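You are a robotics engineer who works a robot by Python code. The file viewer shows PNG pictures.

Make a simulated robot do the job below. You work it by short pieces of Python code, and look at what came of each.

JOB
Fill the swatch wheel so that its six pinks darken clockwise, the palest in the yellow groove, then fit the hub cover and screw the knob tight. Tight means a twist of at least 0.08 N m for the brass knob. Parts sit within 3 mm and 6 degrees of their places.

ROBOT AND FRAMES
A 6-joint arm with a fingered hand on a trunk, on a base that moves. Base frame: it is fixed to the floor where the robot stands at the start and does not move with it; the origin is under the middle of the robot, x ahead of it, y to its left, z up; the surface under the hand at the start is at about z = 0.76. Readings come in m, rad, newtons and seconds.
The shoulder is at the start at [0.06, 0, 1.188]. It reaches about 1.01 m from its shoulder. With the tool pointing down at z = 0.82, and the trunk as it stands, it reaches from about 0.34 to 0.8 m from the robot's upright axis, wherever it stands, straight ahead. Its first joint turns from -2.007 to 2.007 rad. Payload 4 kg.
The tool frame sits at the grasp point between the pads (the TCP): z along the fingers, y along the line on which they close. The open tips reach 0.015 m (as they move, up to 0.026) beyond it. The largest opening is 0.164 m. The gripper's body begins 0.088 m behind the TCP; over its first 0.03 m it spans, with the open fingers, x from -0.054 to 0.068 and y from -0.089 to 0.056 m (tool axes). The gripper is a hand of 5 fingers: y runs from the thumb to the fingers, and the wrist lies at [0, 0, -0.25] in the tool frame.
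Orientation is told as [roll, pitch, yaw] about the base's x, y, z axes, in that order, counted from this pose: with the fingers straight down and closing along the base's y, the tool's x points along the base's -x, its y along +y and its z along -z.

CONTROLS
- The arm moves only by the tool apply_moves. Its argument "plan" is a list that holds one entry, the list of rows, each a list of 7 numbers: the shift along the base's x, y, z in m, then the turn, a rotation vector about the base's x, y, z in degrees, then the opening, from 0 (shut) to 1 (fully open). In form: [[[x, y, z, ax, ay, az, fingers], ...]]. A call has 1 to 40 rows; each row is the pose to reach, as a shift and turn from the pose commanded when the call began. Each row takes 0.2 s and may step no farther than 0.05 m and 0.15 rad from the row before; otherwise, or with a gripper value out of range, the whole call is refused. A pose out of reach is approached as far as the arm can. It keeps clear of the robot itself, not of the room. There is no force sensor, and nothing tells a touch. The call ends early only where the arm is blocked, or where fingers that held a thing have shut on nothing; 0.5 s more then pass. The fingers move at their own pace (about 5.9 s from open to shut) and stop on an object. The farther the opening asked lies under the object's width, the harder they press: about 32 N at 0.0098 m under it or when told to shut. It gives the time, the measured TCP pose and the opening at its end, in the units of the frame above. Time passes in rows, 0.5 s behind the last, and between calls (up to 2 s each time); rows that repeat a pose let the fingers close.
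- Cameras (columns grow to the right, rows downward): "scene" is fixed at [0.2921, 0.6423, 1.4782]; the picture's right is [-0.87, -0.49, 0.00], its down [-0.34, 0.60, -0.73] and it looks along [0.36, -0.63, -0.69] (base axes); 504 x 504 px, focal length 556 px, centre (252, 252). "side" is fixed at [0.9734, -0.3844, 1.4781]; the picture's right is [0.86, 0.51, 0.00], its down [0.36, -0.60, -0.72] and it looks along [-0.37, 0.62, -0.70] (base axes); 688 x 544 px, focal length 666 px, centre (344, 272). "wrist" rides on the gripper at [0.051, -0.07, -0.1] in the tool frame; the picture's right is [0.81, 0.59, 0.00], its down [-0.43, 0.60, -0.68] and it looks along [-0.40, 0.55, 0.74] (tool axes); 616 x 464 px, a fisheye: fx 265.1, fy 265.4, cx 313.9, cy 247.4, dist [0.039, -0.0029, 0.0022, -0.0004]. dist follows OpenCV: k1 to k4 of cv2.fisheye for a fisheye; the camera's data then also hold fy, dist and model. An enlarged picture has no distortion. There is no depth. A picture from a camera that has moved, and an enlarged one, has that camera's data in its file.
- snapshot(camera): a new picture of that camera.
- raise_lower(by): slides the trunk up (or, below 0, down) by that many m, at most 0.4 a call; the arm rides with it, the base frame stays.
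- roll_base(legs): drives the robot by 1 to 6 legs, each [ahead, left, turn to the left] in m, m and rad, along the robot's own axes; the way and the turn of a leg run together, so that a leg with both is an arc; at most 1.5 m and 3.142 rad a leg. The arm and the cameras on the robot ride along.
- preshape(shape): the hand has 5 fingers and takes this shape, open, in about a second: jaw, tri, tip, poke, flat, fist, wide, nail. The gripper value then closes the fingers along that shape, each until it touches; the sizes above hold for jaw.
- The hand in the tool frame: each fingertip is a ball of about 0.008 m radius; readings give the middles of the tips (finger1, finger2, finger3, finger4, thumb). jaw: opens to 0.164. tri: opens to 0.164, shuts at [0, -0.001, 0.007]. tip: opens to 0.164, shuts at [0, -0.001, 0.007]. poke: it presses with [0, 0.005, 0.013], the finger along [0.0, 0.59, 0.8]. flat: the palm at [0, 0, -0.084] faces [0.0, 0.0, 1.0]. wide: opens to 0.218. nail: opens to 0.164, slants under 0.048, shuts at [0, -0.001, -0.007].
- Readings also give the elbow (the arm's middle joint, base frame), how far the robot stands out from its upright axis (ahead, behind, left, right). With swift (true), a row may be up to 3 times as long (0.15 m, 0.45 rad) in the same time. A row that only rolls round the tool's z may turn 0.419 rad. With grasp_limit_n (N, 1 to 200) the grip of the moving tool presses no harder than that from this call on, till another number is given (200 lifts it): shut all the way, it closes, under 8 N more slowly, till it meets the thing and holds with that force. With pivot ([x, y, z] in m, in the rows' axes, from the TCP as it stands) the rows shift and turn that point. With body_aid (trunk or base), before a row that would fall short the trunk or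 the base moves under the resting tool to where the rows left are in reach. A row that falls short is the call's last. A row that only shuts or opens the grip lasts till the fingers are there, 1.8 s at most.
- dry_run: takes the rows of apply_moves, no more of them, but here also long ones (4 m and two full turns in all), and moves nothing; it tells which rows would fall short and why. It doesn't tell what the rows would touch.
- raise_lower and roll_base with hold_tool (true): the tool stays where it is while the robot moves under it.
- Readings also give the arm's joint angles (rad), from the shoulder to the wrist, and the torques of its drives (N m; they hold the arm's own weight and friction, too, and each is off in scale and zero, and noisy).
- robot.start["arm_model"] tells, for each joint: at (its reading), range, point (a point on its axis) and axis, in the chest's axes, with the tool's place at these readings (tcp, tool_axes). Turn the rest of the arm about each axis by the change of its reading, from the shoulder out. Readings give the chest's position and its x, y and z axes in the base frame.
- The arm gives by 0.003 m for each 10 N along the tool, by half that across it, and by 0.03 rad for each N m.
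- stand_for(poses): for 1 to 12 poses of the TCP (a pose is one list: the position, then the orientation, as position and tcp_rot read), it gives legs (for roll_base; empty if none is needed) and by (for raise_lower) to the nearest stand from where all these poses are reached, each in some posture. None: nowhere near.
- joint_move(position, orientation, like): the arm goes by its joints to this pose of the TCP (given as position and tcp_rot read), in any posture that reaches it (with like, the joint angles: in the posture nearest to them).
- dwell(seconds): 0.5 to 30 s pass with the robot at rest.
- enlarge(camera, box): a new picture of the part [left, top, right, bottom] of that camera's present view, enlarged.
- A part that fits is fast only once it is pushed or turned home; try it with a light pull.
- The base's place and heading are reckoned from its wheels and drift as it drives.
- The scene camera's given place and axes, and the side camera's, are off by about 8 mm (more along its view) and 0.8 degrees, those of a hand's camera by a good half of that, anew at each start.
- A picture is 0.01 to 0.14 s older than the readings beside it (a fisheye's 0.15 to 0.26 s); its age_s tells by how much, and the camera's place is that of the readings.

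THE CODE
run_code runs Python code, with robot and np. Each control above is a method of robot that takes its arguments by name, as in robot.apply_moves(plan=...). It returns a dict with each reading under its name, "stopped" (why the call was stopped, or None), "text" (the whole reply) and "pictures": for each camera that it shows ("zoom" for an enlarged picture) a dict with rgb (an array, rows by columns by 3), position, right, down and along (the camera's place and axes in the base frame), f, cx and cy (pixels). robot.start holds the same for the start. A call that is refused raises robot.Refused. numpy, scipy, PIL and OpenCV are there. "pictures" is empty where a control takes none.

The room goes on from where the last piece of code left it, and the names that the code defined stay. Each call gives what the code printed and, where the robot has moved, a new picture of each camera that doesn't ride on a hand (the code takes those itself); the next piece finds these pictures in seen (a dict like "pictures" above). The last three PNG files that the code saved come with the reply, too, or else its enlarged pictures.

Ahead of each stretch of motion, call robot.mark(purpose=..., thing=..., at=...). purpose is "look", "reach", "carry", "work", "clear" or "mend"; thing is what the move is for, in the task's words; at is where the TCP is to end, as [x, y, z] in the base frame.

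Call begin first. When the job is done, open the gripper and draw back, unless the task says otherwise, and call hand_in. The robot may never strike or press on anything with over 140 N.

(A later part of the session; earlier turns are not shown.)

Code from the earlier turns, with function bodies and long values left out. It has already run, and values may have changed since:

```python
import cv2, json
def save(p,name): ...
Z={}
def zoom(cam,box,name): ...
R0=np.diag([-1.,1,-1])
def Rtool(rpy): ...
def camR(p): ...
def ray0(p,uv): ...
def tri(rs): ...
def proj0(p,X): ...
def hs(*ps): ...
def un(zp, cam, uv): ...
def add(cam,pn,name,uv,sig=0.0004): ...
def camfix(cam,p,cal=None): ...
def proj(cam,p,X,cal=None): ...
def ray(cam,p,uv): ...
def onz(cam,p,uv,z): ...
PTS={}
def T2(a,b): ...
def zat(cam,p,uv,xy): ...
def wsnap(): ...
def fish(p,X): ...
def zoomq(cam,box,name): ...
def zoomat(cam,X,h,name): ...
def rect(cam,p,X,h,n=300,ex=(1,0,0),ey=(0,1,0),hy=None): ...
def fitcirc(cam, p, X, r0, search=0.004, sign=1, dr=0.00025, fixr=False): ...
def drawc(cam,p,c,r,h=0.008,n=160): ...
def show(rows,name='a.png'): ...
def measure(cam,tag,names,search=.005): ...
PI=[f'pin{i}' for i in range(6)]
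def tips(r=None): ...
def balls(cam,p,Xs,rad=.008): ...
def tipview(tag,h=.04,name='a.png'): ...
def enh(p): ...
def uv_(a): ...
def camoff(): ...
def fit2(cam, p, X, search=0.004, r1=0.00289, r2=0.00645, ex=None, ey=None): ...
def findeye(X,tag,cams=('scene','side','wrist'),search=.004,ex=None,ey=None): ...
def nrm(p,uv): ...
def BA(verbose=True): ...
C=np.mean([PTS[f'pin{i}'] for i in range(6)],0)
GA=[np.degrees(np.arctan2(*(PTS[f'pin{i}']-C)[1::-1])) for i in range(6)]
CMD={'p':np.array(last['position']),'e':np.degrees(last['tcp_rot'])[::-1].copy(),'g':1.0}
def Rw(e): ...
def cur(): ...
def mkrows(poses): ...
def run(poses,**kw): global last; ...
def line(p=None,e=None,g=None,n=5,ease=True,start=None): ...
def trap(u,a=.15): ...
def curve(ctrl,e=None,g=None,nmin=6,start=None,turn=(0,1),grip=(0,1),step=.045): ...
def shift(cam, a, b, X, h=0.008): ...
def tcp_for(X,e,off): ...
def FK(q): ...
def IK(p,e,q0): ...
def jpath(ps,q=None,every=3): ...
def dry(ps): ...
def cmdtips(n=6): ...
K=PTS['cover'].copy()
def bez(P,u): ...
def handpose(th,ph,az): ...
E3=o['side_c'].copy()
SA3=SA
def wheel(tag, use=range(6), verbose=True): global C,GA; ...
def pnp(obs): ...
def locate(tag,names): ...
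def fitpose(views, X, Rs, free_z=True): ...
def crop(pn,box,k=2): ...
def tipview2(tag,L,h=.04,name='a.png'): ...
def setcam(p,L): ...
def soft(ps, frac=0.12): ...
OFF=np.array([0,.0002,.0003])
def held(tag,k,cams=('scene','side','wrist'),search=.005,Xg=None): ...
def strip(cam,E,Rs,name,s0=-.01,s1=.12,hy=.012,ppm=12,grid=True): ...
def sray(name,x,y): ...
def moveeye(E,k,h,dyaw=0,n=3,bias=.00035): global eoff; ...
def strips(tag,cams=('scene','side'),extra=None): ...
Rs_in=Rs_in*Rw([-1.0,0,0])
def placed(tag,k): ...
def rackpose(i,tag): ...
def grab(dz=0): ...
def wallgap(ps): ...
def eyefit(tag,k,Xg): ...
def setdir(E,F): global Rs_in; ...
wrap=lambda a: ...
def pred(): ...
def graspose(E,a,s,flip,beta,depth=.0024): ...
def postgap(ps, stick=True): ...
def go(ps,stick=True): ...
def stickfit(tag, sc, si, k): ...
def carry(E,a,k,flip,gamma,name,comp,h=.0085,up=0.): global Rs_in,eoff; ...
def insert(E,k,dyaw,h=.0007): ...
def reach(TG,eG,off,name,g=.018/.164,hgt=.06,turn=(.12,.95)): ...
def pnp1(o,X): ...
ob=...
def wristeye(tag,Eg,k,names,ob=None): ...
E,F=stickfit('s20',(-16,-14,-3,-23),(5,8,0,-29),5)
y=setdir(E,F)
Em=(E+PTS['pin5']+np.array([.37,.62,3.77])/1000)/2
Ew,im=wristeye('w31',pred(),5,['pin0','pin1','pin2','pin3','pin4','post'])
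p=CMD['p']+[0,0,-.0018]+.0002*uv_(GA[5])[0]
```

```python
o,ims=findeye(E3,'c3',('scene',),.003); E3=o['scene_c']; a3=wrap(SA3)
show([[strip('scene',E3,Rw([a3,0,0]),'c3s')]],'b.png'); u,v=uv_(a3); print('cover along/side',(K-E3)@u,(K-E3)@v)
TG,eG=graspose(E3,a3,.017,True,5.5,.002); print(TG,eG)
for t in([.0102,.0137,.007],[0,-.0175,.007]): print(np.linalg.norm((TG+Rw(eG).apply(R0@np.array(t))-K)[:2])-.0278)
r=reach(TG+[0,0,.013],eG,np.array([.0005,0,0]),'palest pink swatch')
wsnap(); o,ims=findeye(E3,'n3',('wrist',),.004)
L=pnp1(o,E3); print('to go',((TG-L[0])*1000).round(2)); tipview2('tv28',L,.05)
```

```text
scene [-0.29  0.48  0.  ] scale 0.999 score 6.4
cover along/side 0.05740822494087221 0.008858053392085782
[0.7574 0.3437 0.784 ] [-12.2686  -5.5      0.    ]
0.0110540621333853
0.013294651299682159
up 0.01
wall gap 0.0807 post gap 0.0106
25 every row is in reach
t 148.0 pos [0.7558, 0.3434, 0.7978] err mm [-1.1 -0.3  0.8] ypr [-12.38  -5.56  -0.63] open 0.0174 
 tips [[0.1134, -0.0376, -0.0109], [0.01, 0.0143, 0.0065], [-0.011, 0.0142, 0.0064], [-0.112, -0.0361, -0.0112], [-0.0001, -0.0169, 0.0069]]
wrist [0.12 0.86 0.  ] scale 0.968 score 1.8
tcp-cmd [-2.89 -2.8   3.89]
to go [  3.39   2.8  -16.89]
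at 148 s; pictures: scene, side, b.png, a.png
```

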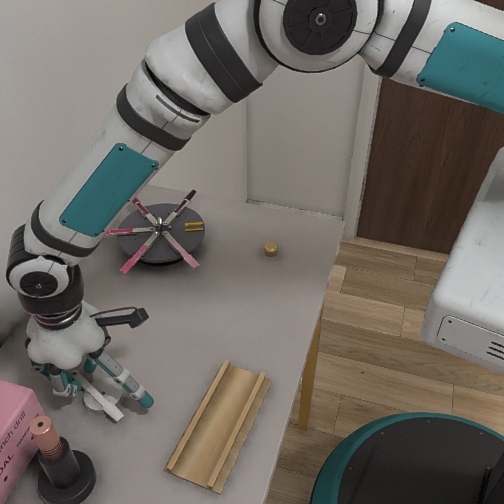

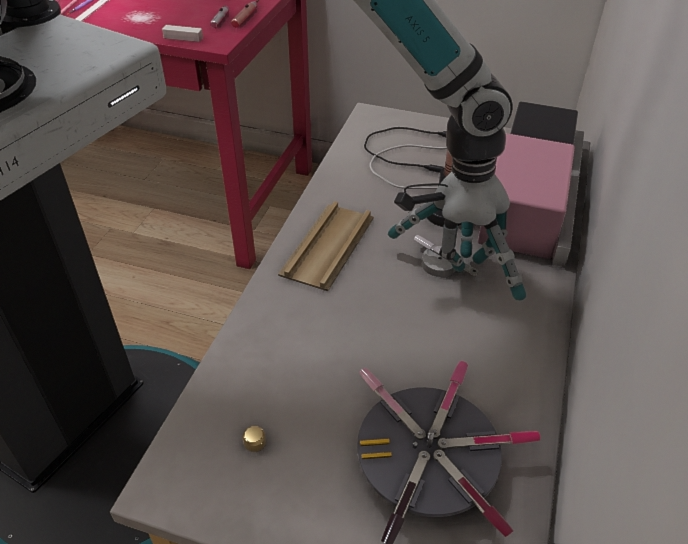

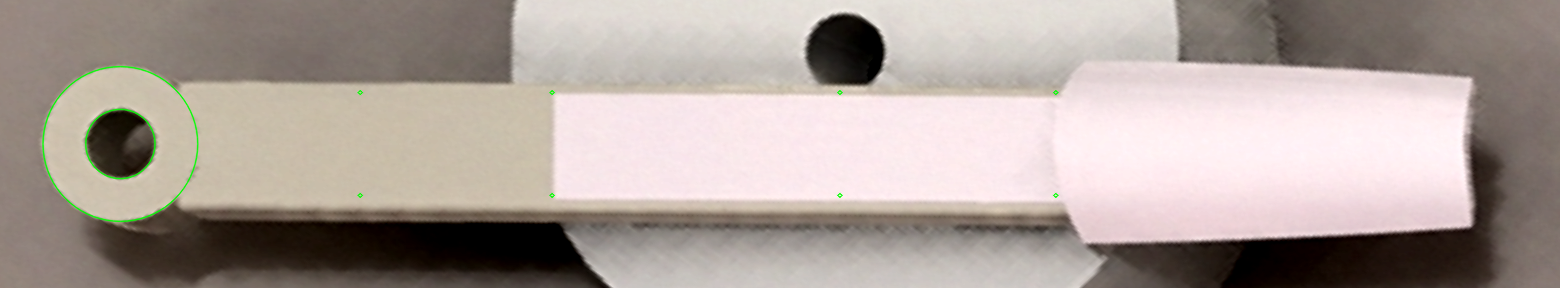

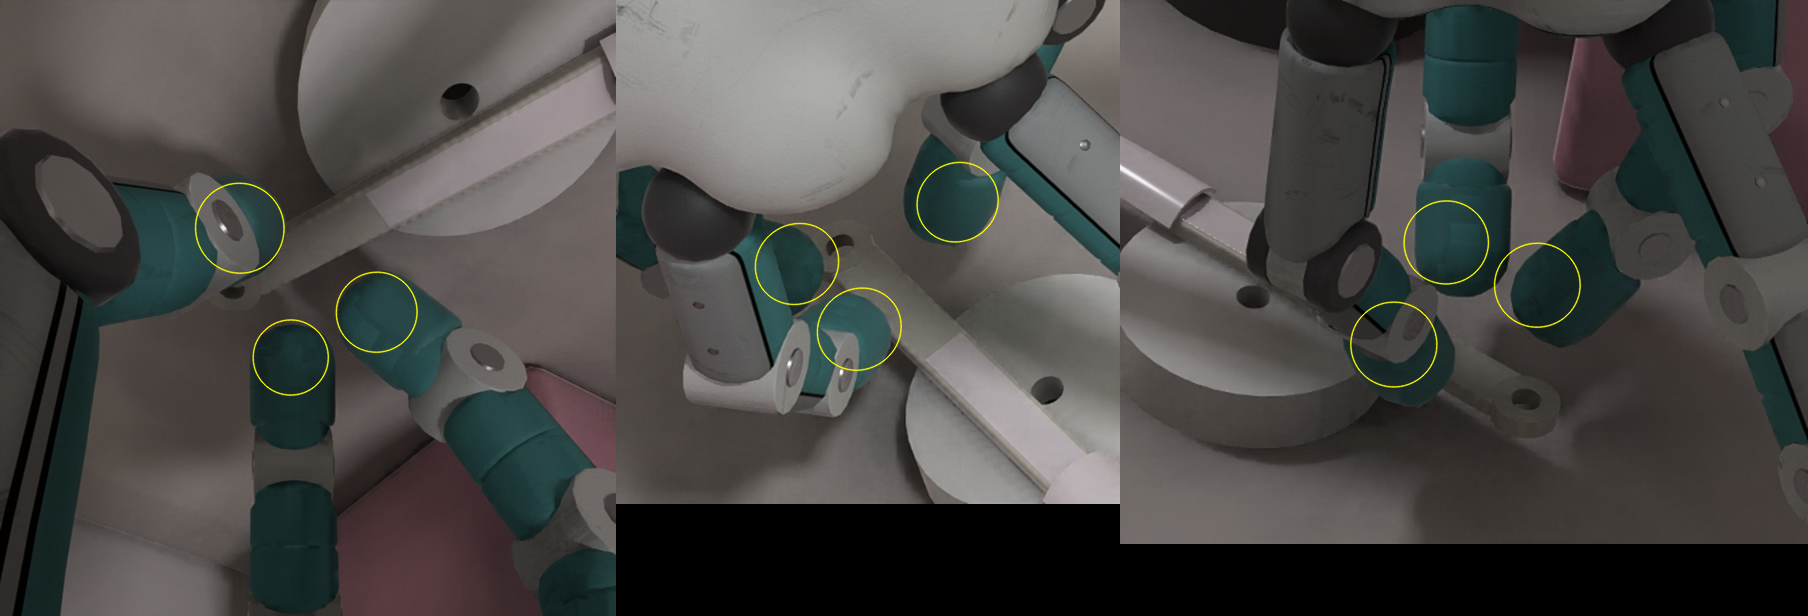

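```python
RCOV=np.mean([fitcirc(c_,p_,K,.0278,.001,0,.0003)[1] for c_,p_ in(('scene','sc_cover'),('side','si_cover'))]); print(RCOV)
def bycover(tag,K):
    wsnap(); p=zoomat('wrist',K,.04,tag); c,r_,s_,uv=fitcirc('wrist',p,K,.0033,.004,1)
    c2,r2,s2,uv2=max((fitcirc('wrist',p,c,RCOV*k_,.0004,0,.0003) for k_ in(.98,1,1.02)),key=lambda x:x[2]); print(c-c2,r_,r2,s2)
    show([[drawc('wrist',p,c2,r2,.035,400)]],'b.png')
    return pnp1({'wrist':camfix('wrist',p),'wrist_c':c,'wrist_k':r2/RCOV*1.003},K)
L=bycover('w33',K); print('to go',((TG-L[0])*1000).round(2)); tipview2('tv29',L,.05)
```

```text
0.027935543431818626
[-0.0001  0.      0.    ] 0.003282251527259143 0.02805399068948546 5.167094063915368
tcp-cmd [ 0.71 -0.9  -0.58]
to go [ -0.21   0.9  -12.42]
at 148 s; pictures: b.png, a.png
```

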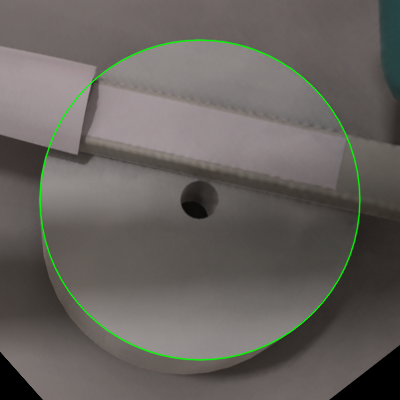

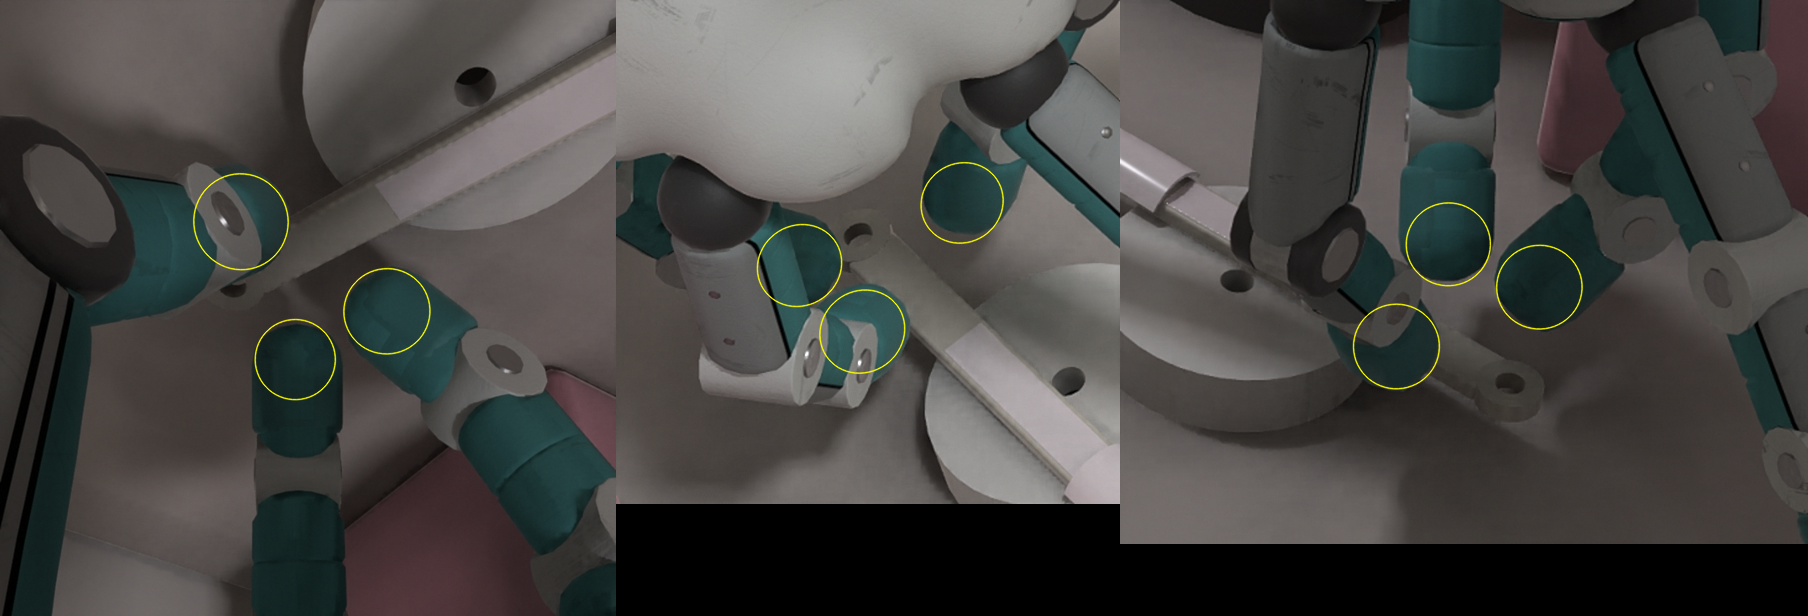

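```python
p=CMD['p']+(TG-L[0])+[0,0,-.0004]
ps=line(p,n=4); ps+=[(p,CMD['e'],0)]; r=run(ps,grasp_limit_n=3)
robot.mark(purpose='carry',thing='palest pink swatch',at=(PTS['pin0']+.017*uv_(GA[0])[0]+[0,0,.008]).tolist())
Eg=E3+[0,0,.015]; r=run(soft(line(p+[0,0,.015],n=3),.05))
eoff=Rw(CMD['e']).inv().apply(Eg-CMD['p']-OFF); Rs_in=Rw(CMD['e']).inv()*Rw([a3,0,0]); strips('s22'); wheel('wh6',[0])
```

```text
t 150.1 pos [0.7553, 0.3443, 0.7848] err mm [-1.4 -0.3  0.6] ypr [-12.43  -5.5   -0.86] open 0.0085 
 tips [[0.1064, -0.0358, -0.0051], [0.0065, 0.0102, 0.0075], [-0.0075, 0.011, 0.0068], [-0.1038, -0.0343, -0.0032], [0.0002, -0.0136, 0.0073]]
t 151.2 pos [0.7555, 0.3434, 0.7998] err mm [-1.2 -1.2  0.6] ypr [-12.38  -5.5   -0.74] open 0.0086 
 tips [[0.102, -0.0336, -0.0023], [0.0065, 0.0102, 0.0075], [-0.0075, 0.011, 0.0068], [-0.1063, -0.034, -0.0054], [0.0002, -0.0136, 0.0073]]
wheel moved mm [-0.25  0.08] deg -0.04 n 9 res 3e-05
at 151 s; pictures: scene, side, a.png
```

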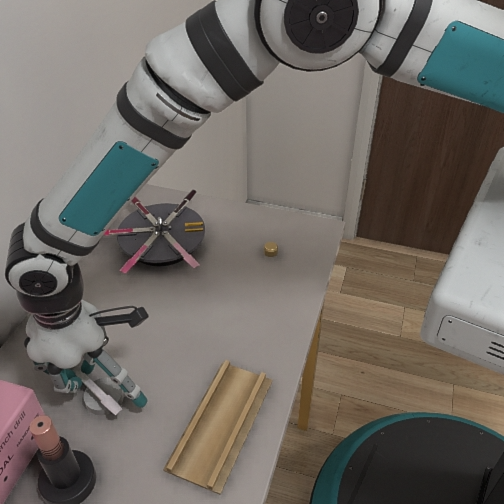

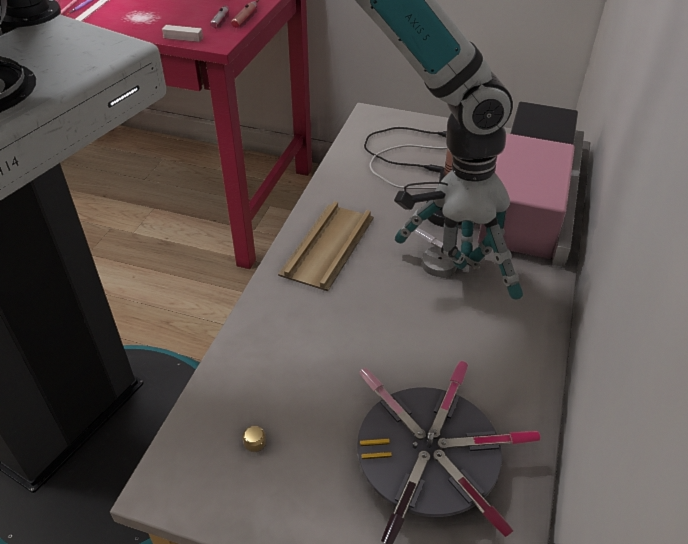

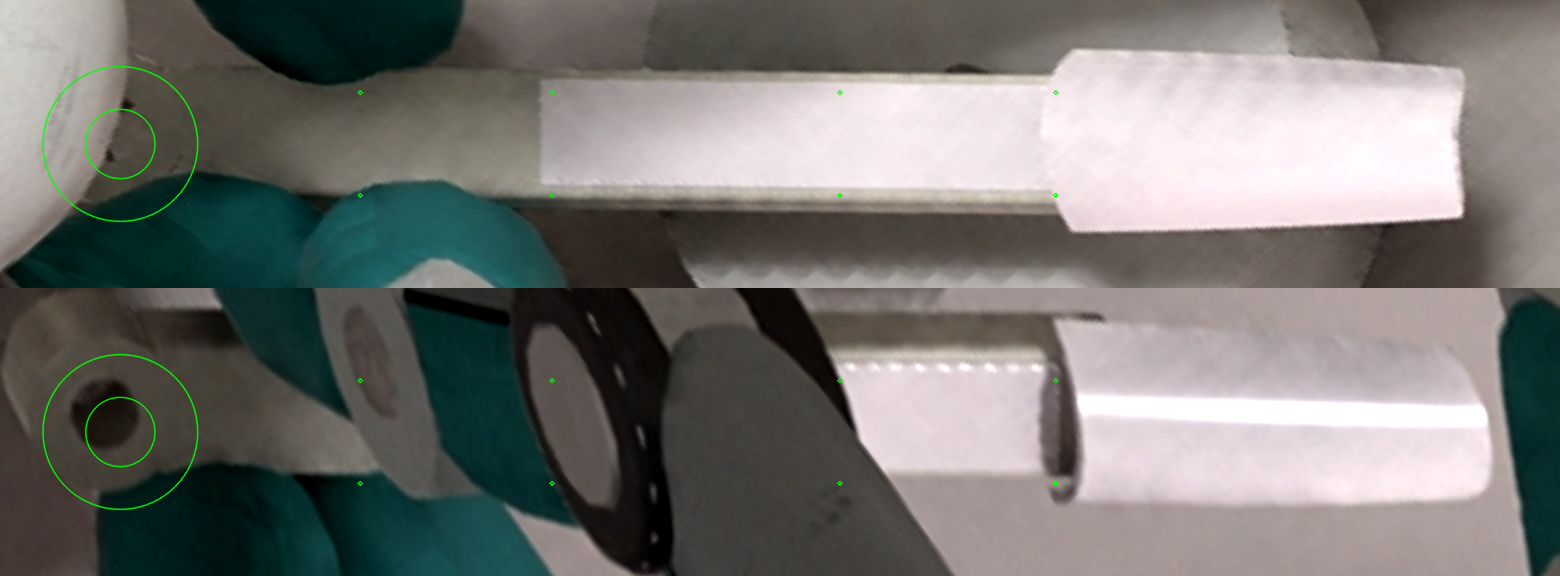

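```python
E,F=stickfit('s22',(-11,17,-11,9),(-15,19,-15,16),0); y=setdir(E,F)
eoff=Rw(CMD['e']).inv().apply(E-CMD['p']-OFF); eP=np.array([CMD['e'][0]+wrap(GA[0]-y),4.3,0]); print(eP)
eoff=eoff+Rw(eP).inv().apply([-.001,-.0005,.0007])
tg=PTS['pin0']+[0,0,.009]-Rw(eP).apply(eoff)-OFF; p0=CMD['p'].copy(); dd=(tg-p0)*[1,1,0]
for up in np.arange(0,.08,.01):
    ps=soft(curve([p0+[-.01,-.02,.05],p0+.4*dd+[-.02,0,.055+up/2],tg-.08*dd+[-.02,0,.025+up],tg+[0,0,.02+up/2],tg],e=eP,turn=(.15,.85)))
    if postgap(ps)>.006: break
print(up); r=go(ps); strips('s23')
```

```text
eye-pin [-59.22 328.57 -11.23] gaps 0.05 0.09 yaw err -48.14 pitch -0.1
[35.8712  4.3     0.    ]
0.0
wall gap 0.0644 post gap 0.0071
17 every row is in reach
t 154.8 pos [0.8161, -0.0002, 0.8224] err mm [-1.8 -1.   0.4] ypr [35.64  4.41 -0.57] open 0.008 
 tips [[0.102, -0.0336, -0.0023], [0.0068, 0.0099, 0.0081], [-0.0075, 0.011, 0.0068], [-0.1063, -0.034, -0.0054], [0.0002, -0.0125, 0.0074]]
at 155 s; pictures: scene, side, a.png
```

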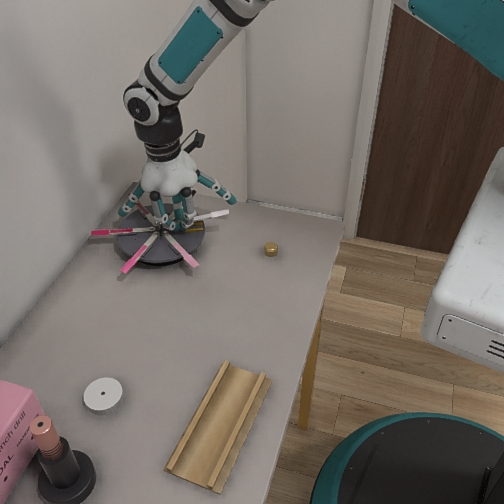

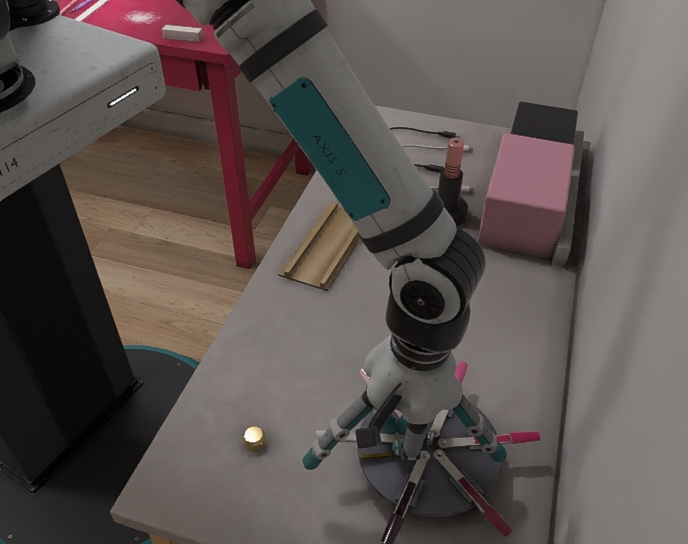

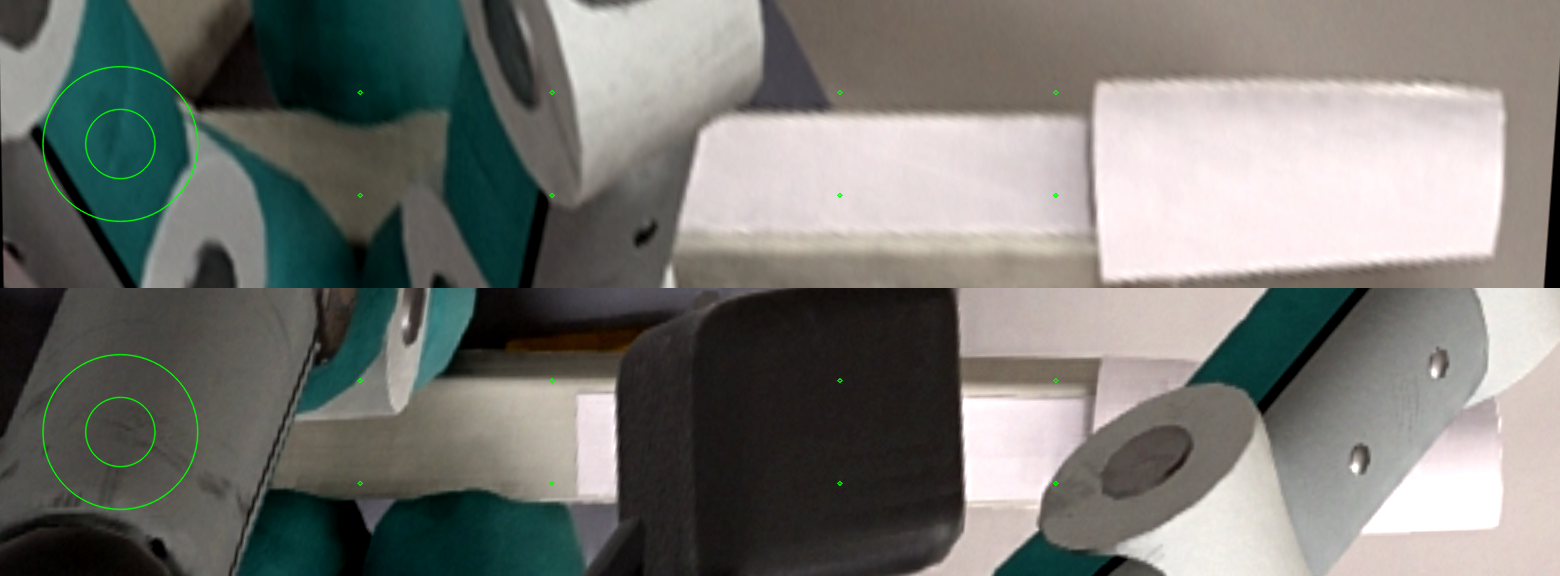

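```python
E,F=stickfit('s23',(22,-26,22,-31),(25,-7,25,-17.5),0); y=setdir(E,F)
p=zoomat('wrist',(C+PTS['pin0'])/2+[0,0,.005],.032,'w34'); im=enh(p).copy()
for k_ in PI+['post']:
    uv=proj('wrist',p,PTS[k_]); cv2.circle(im,tuple(int(x) for x in uv),3,(0,255,0),1)
cv2.circle(im,tuple(int(x) for x in proj('wrist',p,E)),3,(255,0,0),1)
show([[cv2.resize(im,None,fx=1.3,fy=1.3)]])
```

```text
eye-pin [-2.13 -0.12  8.45] gaps 0.09 0.1 yaw err -0.54 pitch 9.9
at 155 s; pictures: a.png
```

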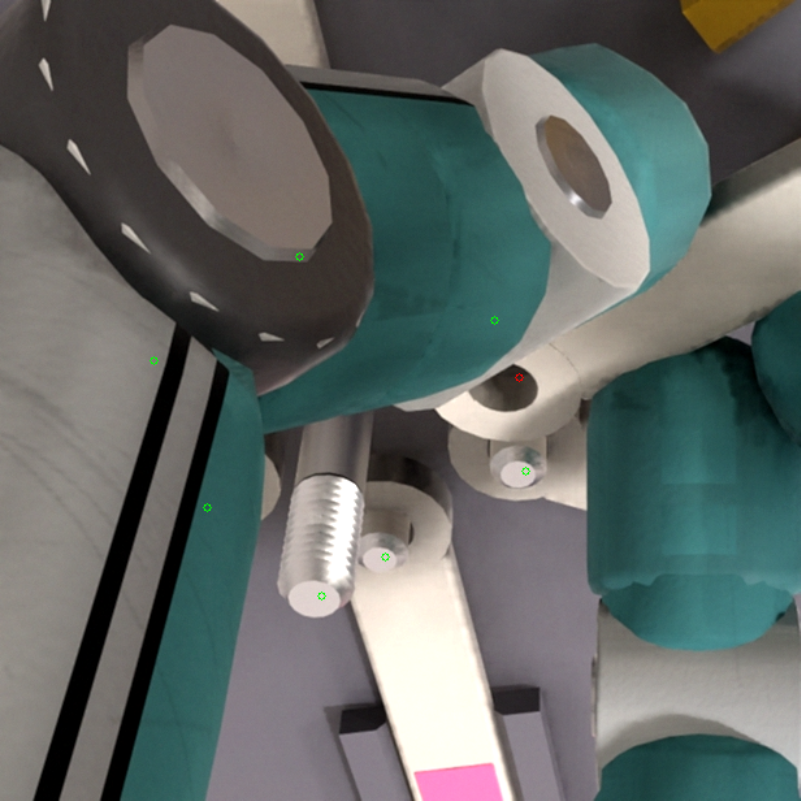

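```python
robot.mark(purpose='carry',thing='palest pink swatch',at=[0.8198,0.001,0.815])
run(moveeye(E,0,.0045,wrap(GA[0]-y),bias=0))
strips('p35')
p=zoomat('wrist',C+[0,0,.005],.032,'w35')
im=enh(p).copy()
for n_ in PI+['post']: cv2.circle(im,tuple(int(x) for x in proj('wrist',p,PTS[n_])),2,(0,255,0),1)
cv2.circle(im,tuple(int(x) for x in proj('wrist',p,pred())),2,(0,0,255),1)
from PIL import Image
Image.fromarray(cv2.resize(im,None,fx=1.3,fy=1.3)).save('w.png'); print(im.shape)
```

```text
t 155.7 pos [0.8195, 0.0005, 0.8174] err mm [-0.6 -0.3 -0.7] ypr [36.21  4.35 -0.57] open 0.008 
 tips [[0.102, -0.0336, -0.0023], [0.0068, 0.0099, 0.0081], [-0.0075, 0.011, 0.0068], [-0.1063, -0.034, -0.0054], [0.0002, -0.0125, 0.0074]]
(616, 616, 3)
at 156 s; pictures: scene, side, a.png, w.png
```

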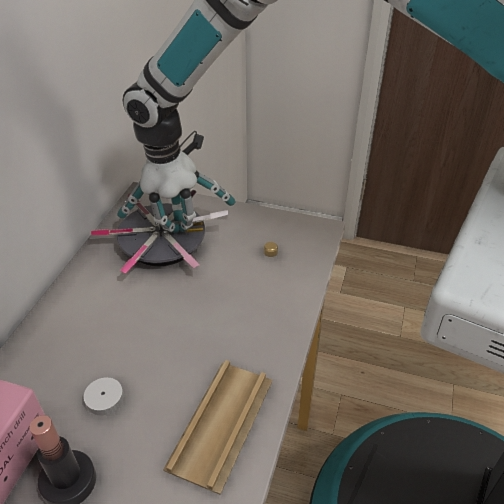

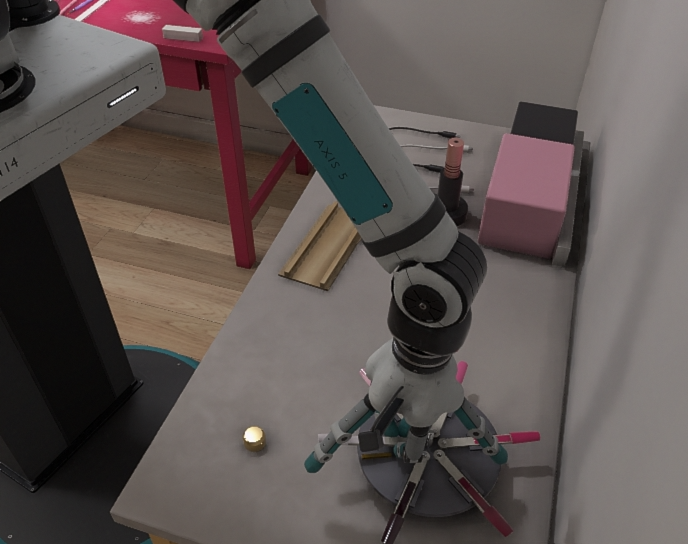

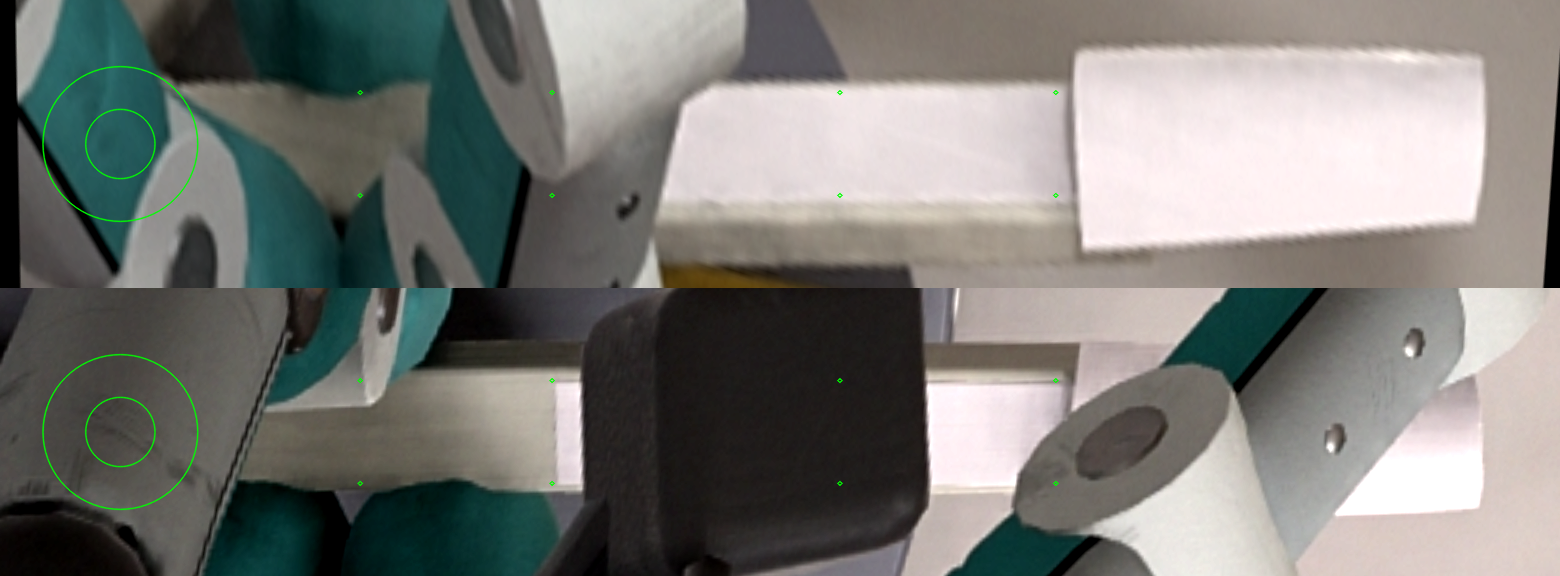

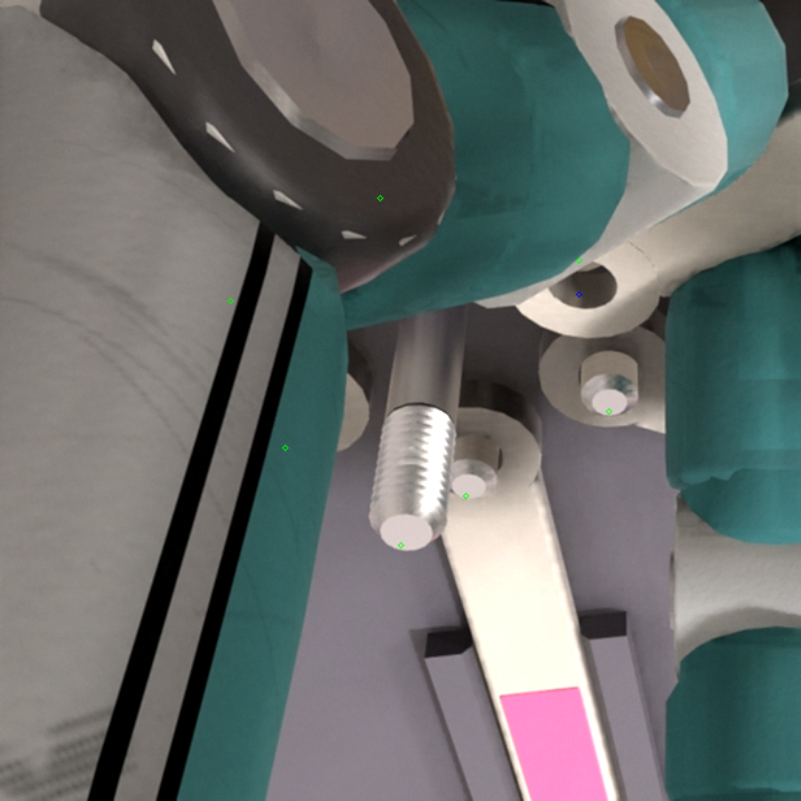

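```python
E=pred()+.0003*uv_(GA[0])[0]
print((E-PTS['pin0'])*1000)
a=moveeye(E,0,.004,0,n=2,bias=.0005)[-1]
run([a]+soft(line(a[0]+[0,0,.0012-.004],n=3,start=a),.05))
def chk(t):
    strips('p'+t)
    p=zoomat('wrist',C+[0,0,.005],.032,'w'+t)
    im=enh(p).copy()
    for n_ in PI+['post']: cv2.circle(im,tuple(int(x) for x in proj('wrist',p,PTS[n_])),2,(0,255,0),1)
    cv2.circle(im,tuple(int(x) for x in proj('wrist',p,pred())),2,(0,0,255),1)
    Image.fromarray(cv2.resize(im,None,fx=1.3,fy=1.3)).save('w.png')
chk('36')
```

```text
[-0.2443 -0.1741  4.5   ]
t 156.8 pos [0.8197, 0.0021, 0.8163] err mm [-1.   0.9  1.5] ypr [36.21  4.35 -0.57] open 0.0079 
 tips [[0.102, -0.0336, -0.0023], [0.0076, 0.0097, 0.0073], [-0.0075, 0.011, 0.0068], [-0.1063, -0.034, -0.0054], [0.0002, -0.0125, 0.0074]]
at 157 s; pictures: scene, side, a.png, w.png
```

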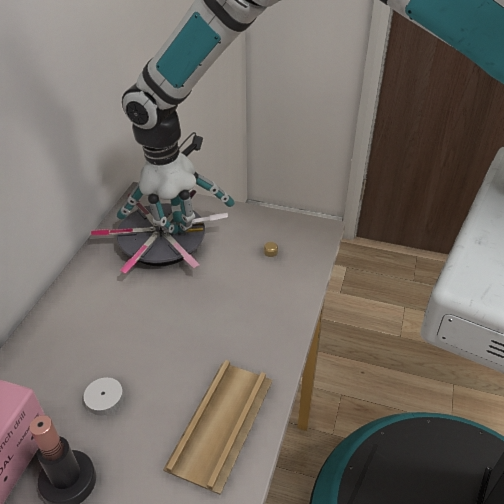

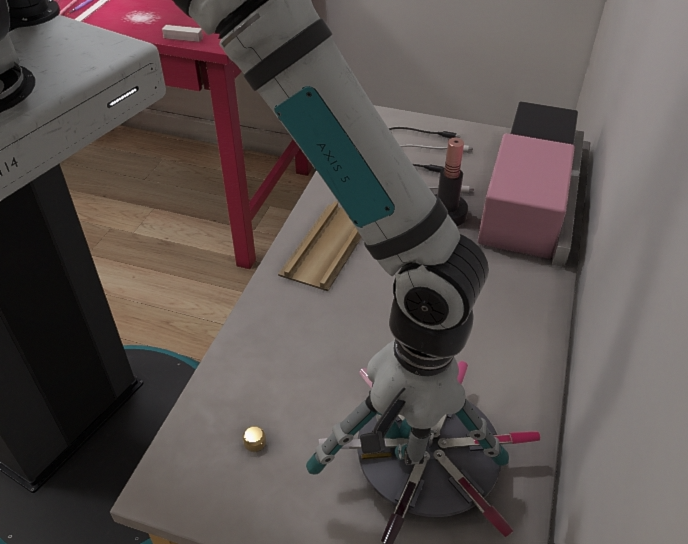

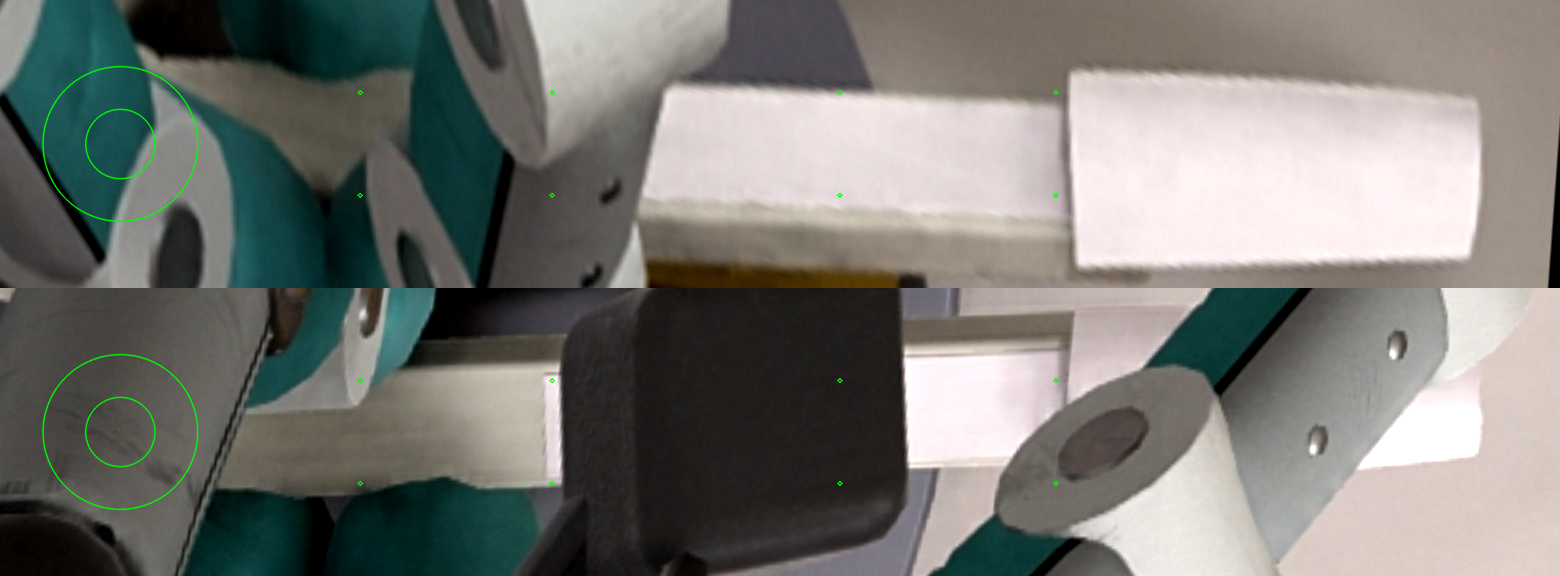

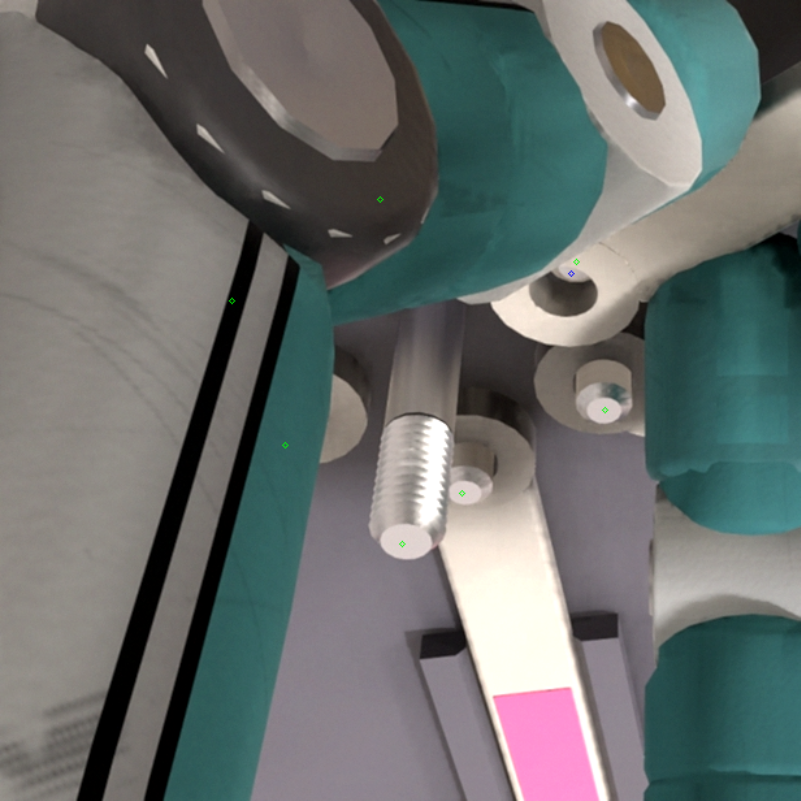

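```python
E,F=stickfit('p36',(-6,23.6,-6,-14.5),(-7,-16,-7,29.5),0)
p=Z['w36']
# wrist: rays through eye centre and pin top
def wr(u,v): return ray('wrist',p,np.array([u,v])/1.3)
for nm,uv in (('pin1',(604,410)),('pin2',(464,493)),('post',(406,541)),('pin0',(573,269))):
    print(nm,((onz('wrist',p,np.array(uv)/1.3,PTS[nm][2])-PTS[nm])*1000).round(2))
for h in(2,3,4):
    d=(onz('wrist',p,np.array([562.5,292])/1.3,PTS['pin0'][2]+h/1000)-PTS['pin0'])*1000
    print(h,d.round(2),'along',d@uv_(GA[0])[0],'side',d@uv_(GA[0])[1])
wsnap(); q=zoomat('wrist',PTS['pin0'],.012,'w36b'); Image.fromarray(enh(q)).save('w.png')
```

```text
eye-pin [0.48 0.63 2.93] gaps 0.02 0.1 yaw err 1.13 pitch 7.1
pin1 [ 0.05 -0.    0.  ]
pin2 [-0.12  0.01  0.  ]
post [-0.35 -0.25  0.  ]
pin0 [0.32 0.77 0.  ]
2 [1.23 1.63 2.  ] along -1.9475782242698145 side -0.612801425832946
3 [1.17 0.86 3.  ] along -1.4466206062612854 side -0.018999954270098353
4 [1.1  0.08 4.  ] along -0.9456629882527564 side 0.5748015172927491
at 157 s; pictures: w.png
```

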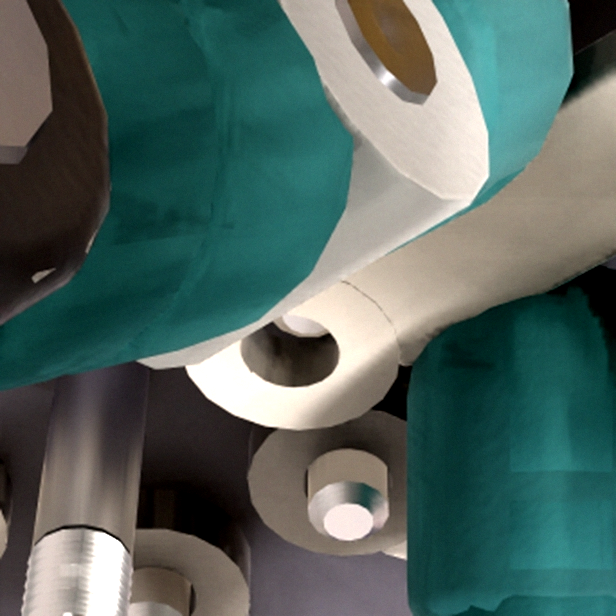

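```python
run(soft(line(CMD['p']+[-.0008,-.0003,-.0008],e=CMD['e']+[-.8,0,0],n=2),.05))
chk('37'); q=zoomat('wrist',PTS['pin0'],.012,'w37b'); Image.fromarray(enh(q)).save('w.png')
```

```text
t 157.5 pos [0.8197, 0.0014, 0.8149] err mm [-0.2  0.5  0.9] ypr [35.7   4.53 -0.63] open 0.0078 
 tips [[0.102, -0.0336, -0.0023], [0.0067, 0.0102, 0.0071], [-0.0075, 0.011, 0.0068], [-0.1063, -0.034, -0.0054], [-0.0004, -0.0136, 0.0061]]
at 158 s; pictures: scene, side, a.png, w.png
```

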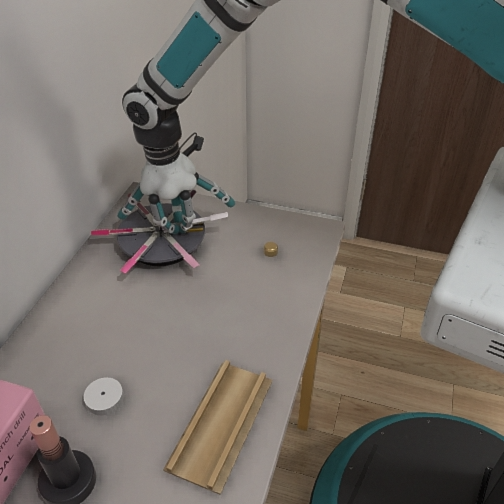

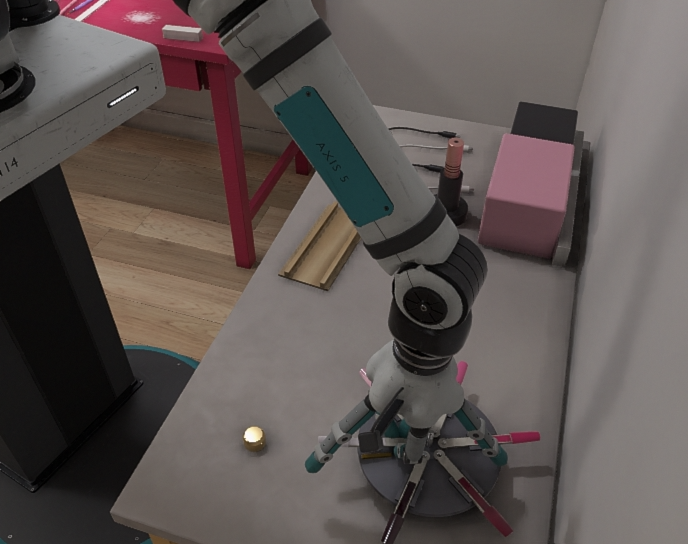

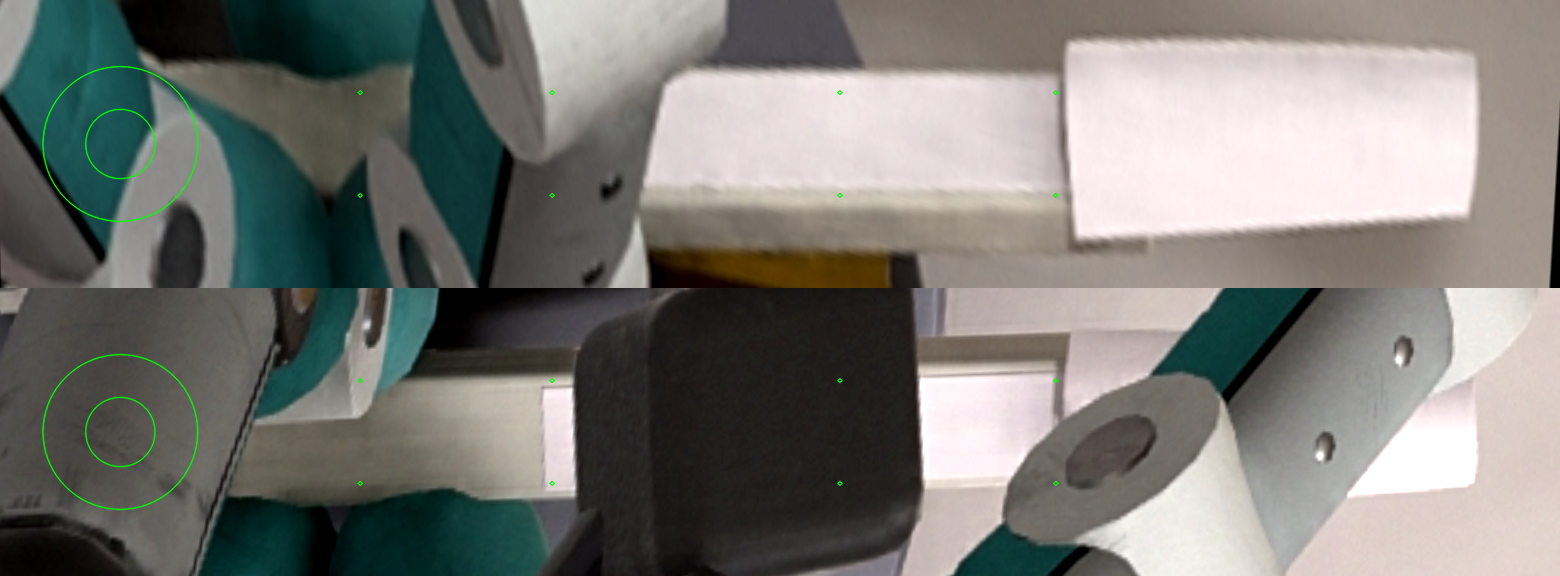

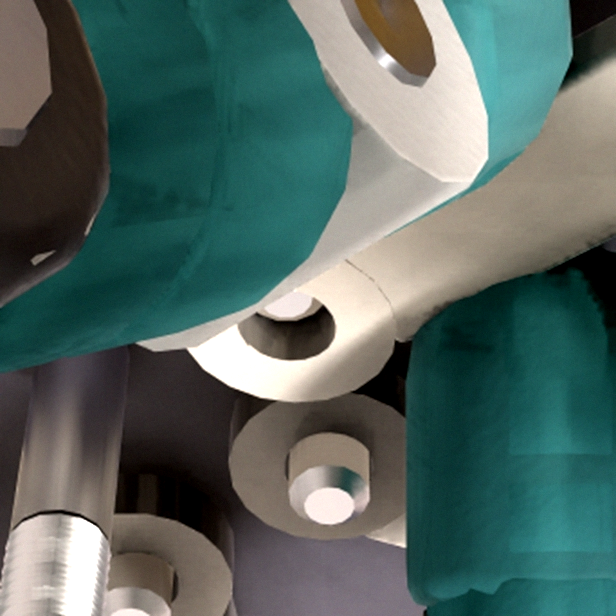

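```python
p1=CMD['p']+[0,0,-.0005]
run([(p1,CMD['e'],0),(p1,CMD['e'],.018/.164)])
placed('q0',0); q=zoomat('wrist',PTS['pin0'],.02,'w38b'); Image.fromarray(enh(q)).save('w.png')
```

```text
t 159.2 pos [0.8185, 0.0008, 0.8148] err mm [-1.4 -0.1  1.3] ypr [35.7   4.53 -0.63] open 0.0172 
 tips [[0.1068, -0.035, -0.0058], [0.011, 0.0158, 0.0073], [-0.0103, 0.0143, 0.0068], [-0.1078, -0.0345, -0.0072], [0.0001, -0.017, 0.0068]]
at 159 s; pictures: scene, side, a.png, w.png
```

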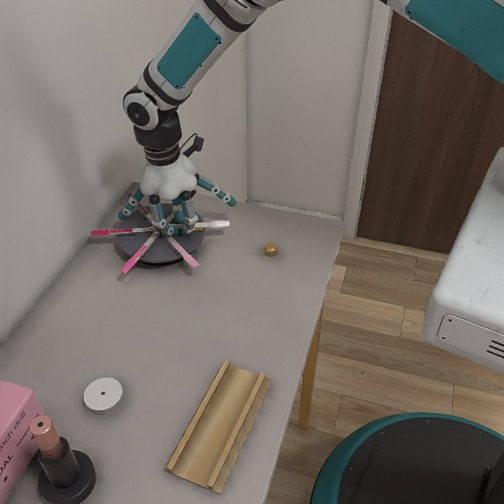

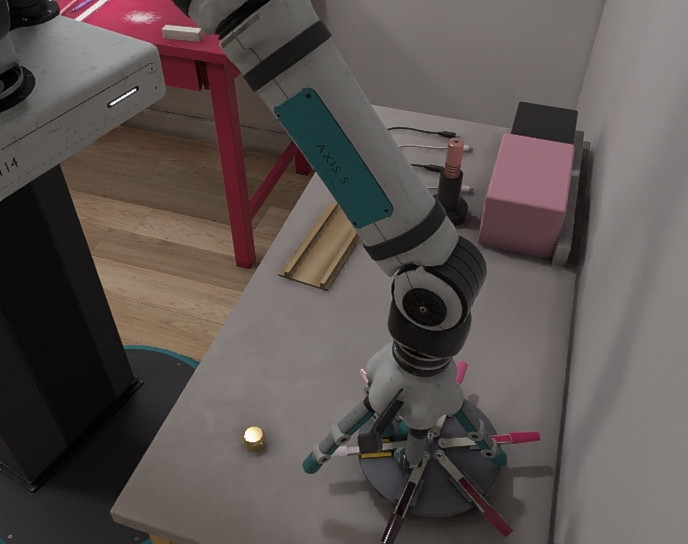

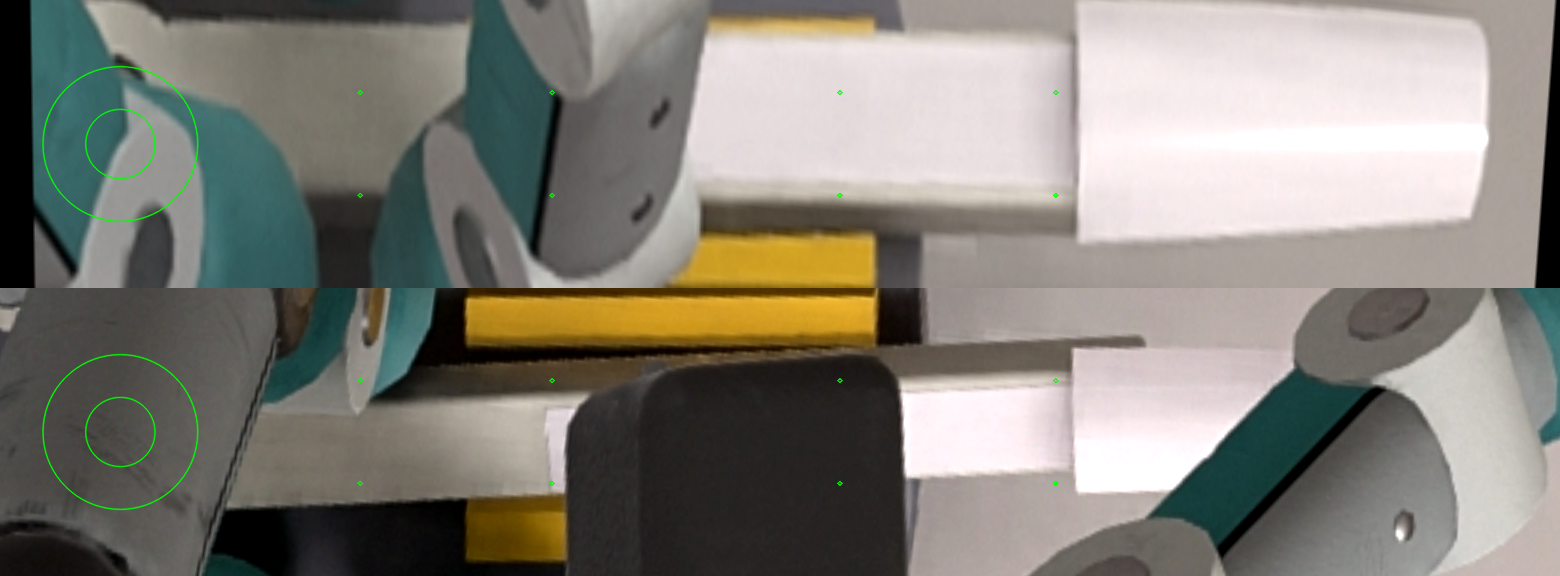

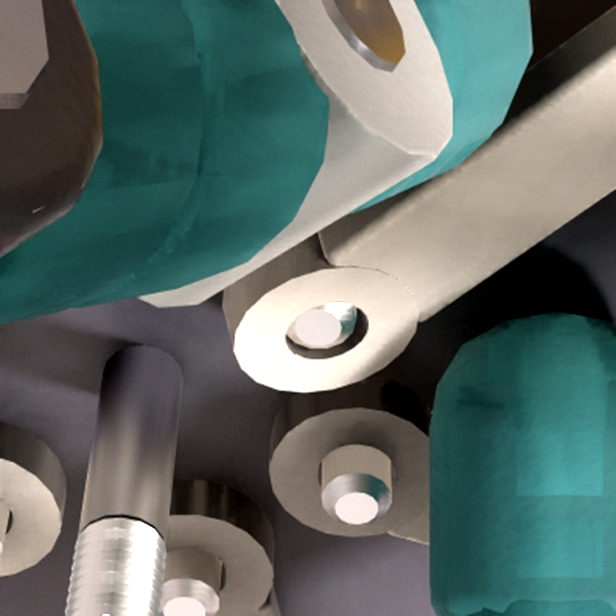

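```python
placed('q0',0); q=zoomat('wrist',PTS['pin0']+.02*uv_(GA[0])[0],.045,'w38c'); Image.fromarray(enh(q)).save('w.png')
print(tips()); print(CMD, OFF)
```

```text
[[ 0.7528 -0.0894  0.8294]
 [ 0.7999  0.0068  0.8082]
 [ 0.8181  0.018   0.8071]
 [ 0.9263  0.0359  0.8138]
 [ 0.828  -0.0134  0.8082]]
{'p': array([0.8199, 0.0009, 0.8135]), 'e': array([35.6113,  4.3   ,  0.    ]), 'g': 0.1097560975609756} [0.     0.0002 0.0003]
at 159 s; pictures: a.png, w.png
```

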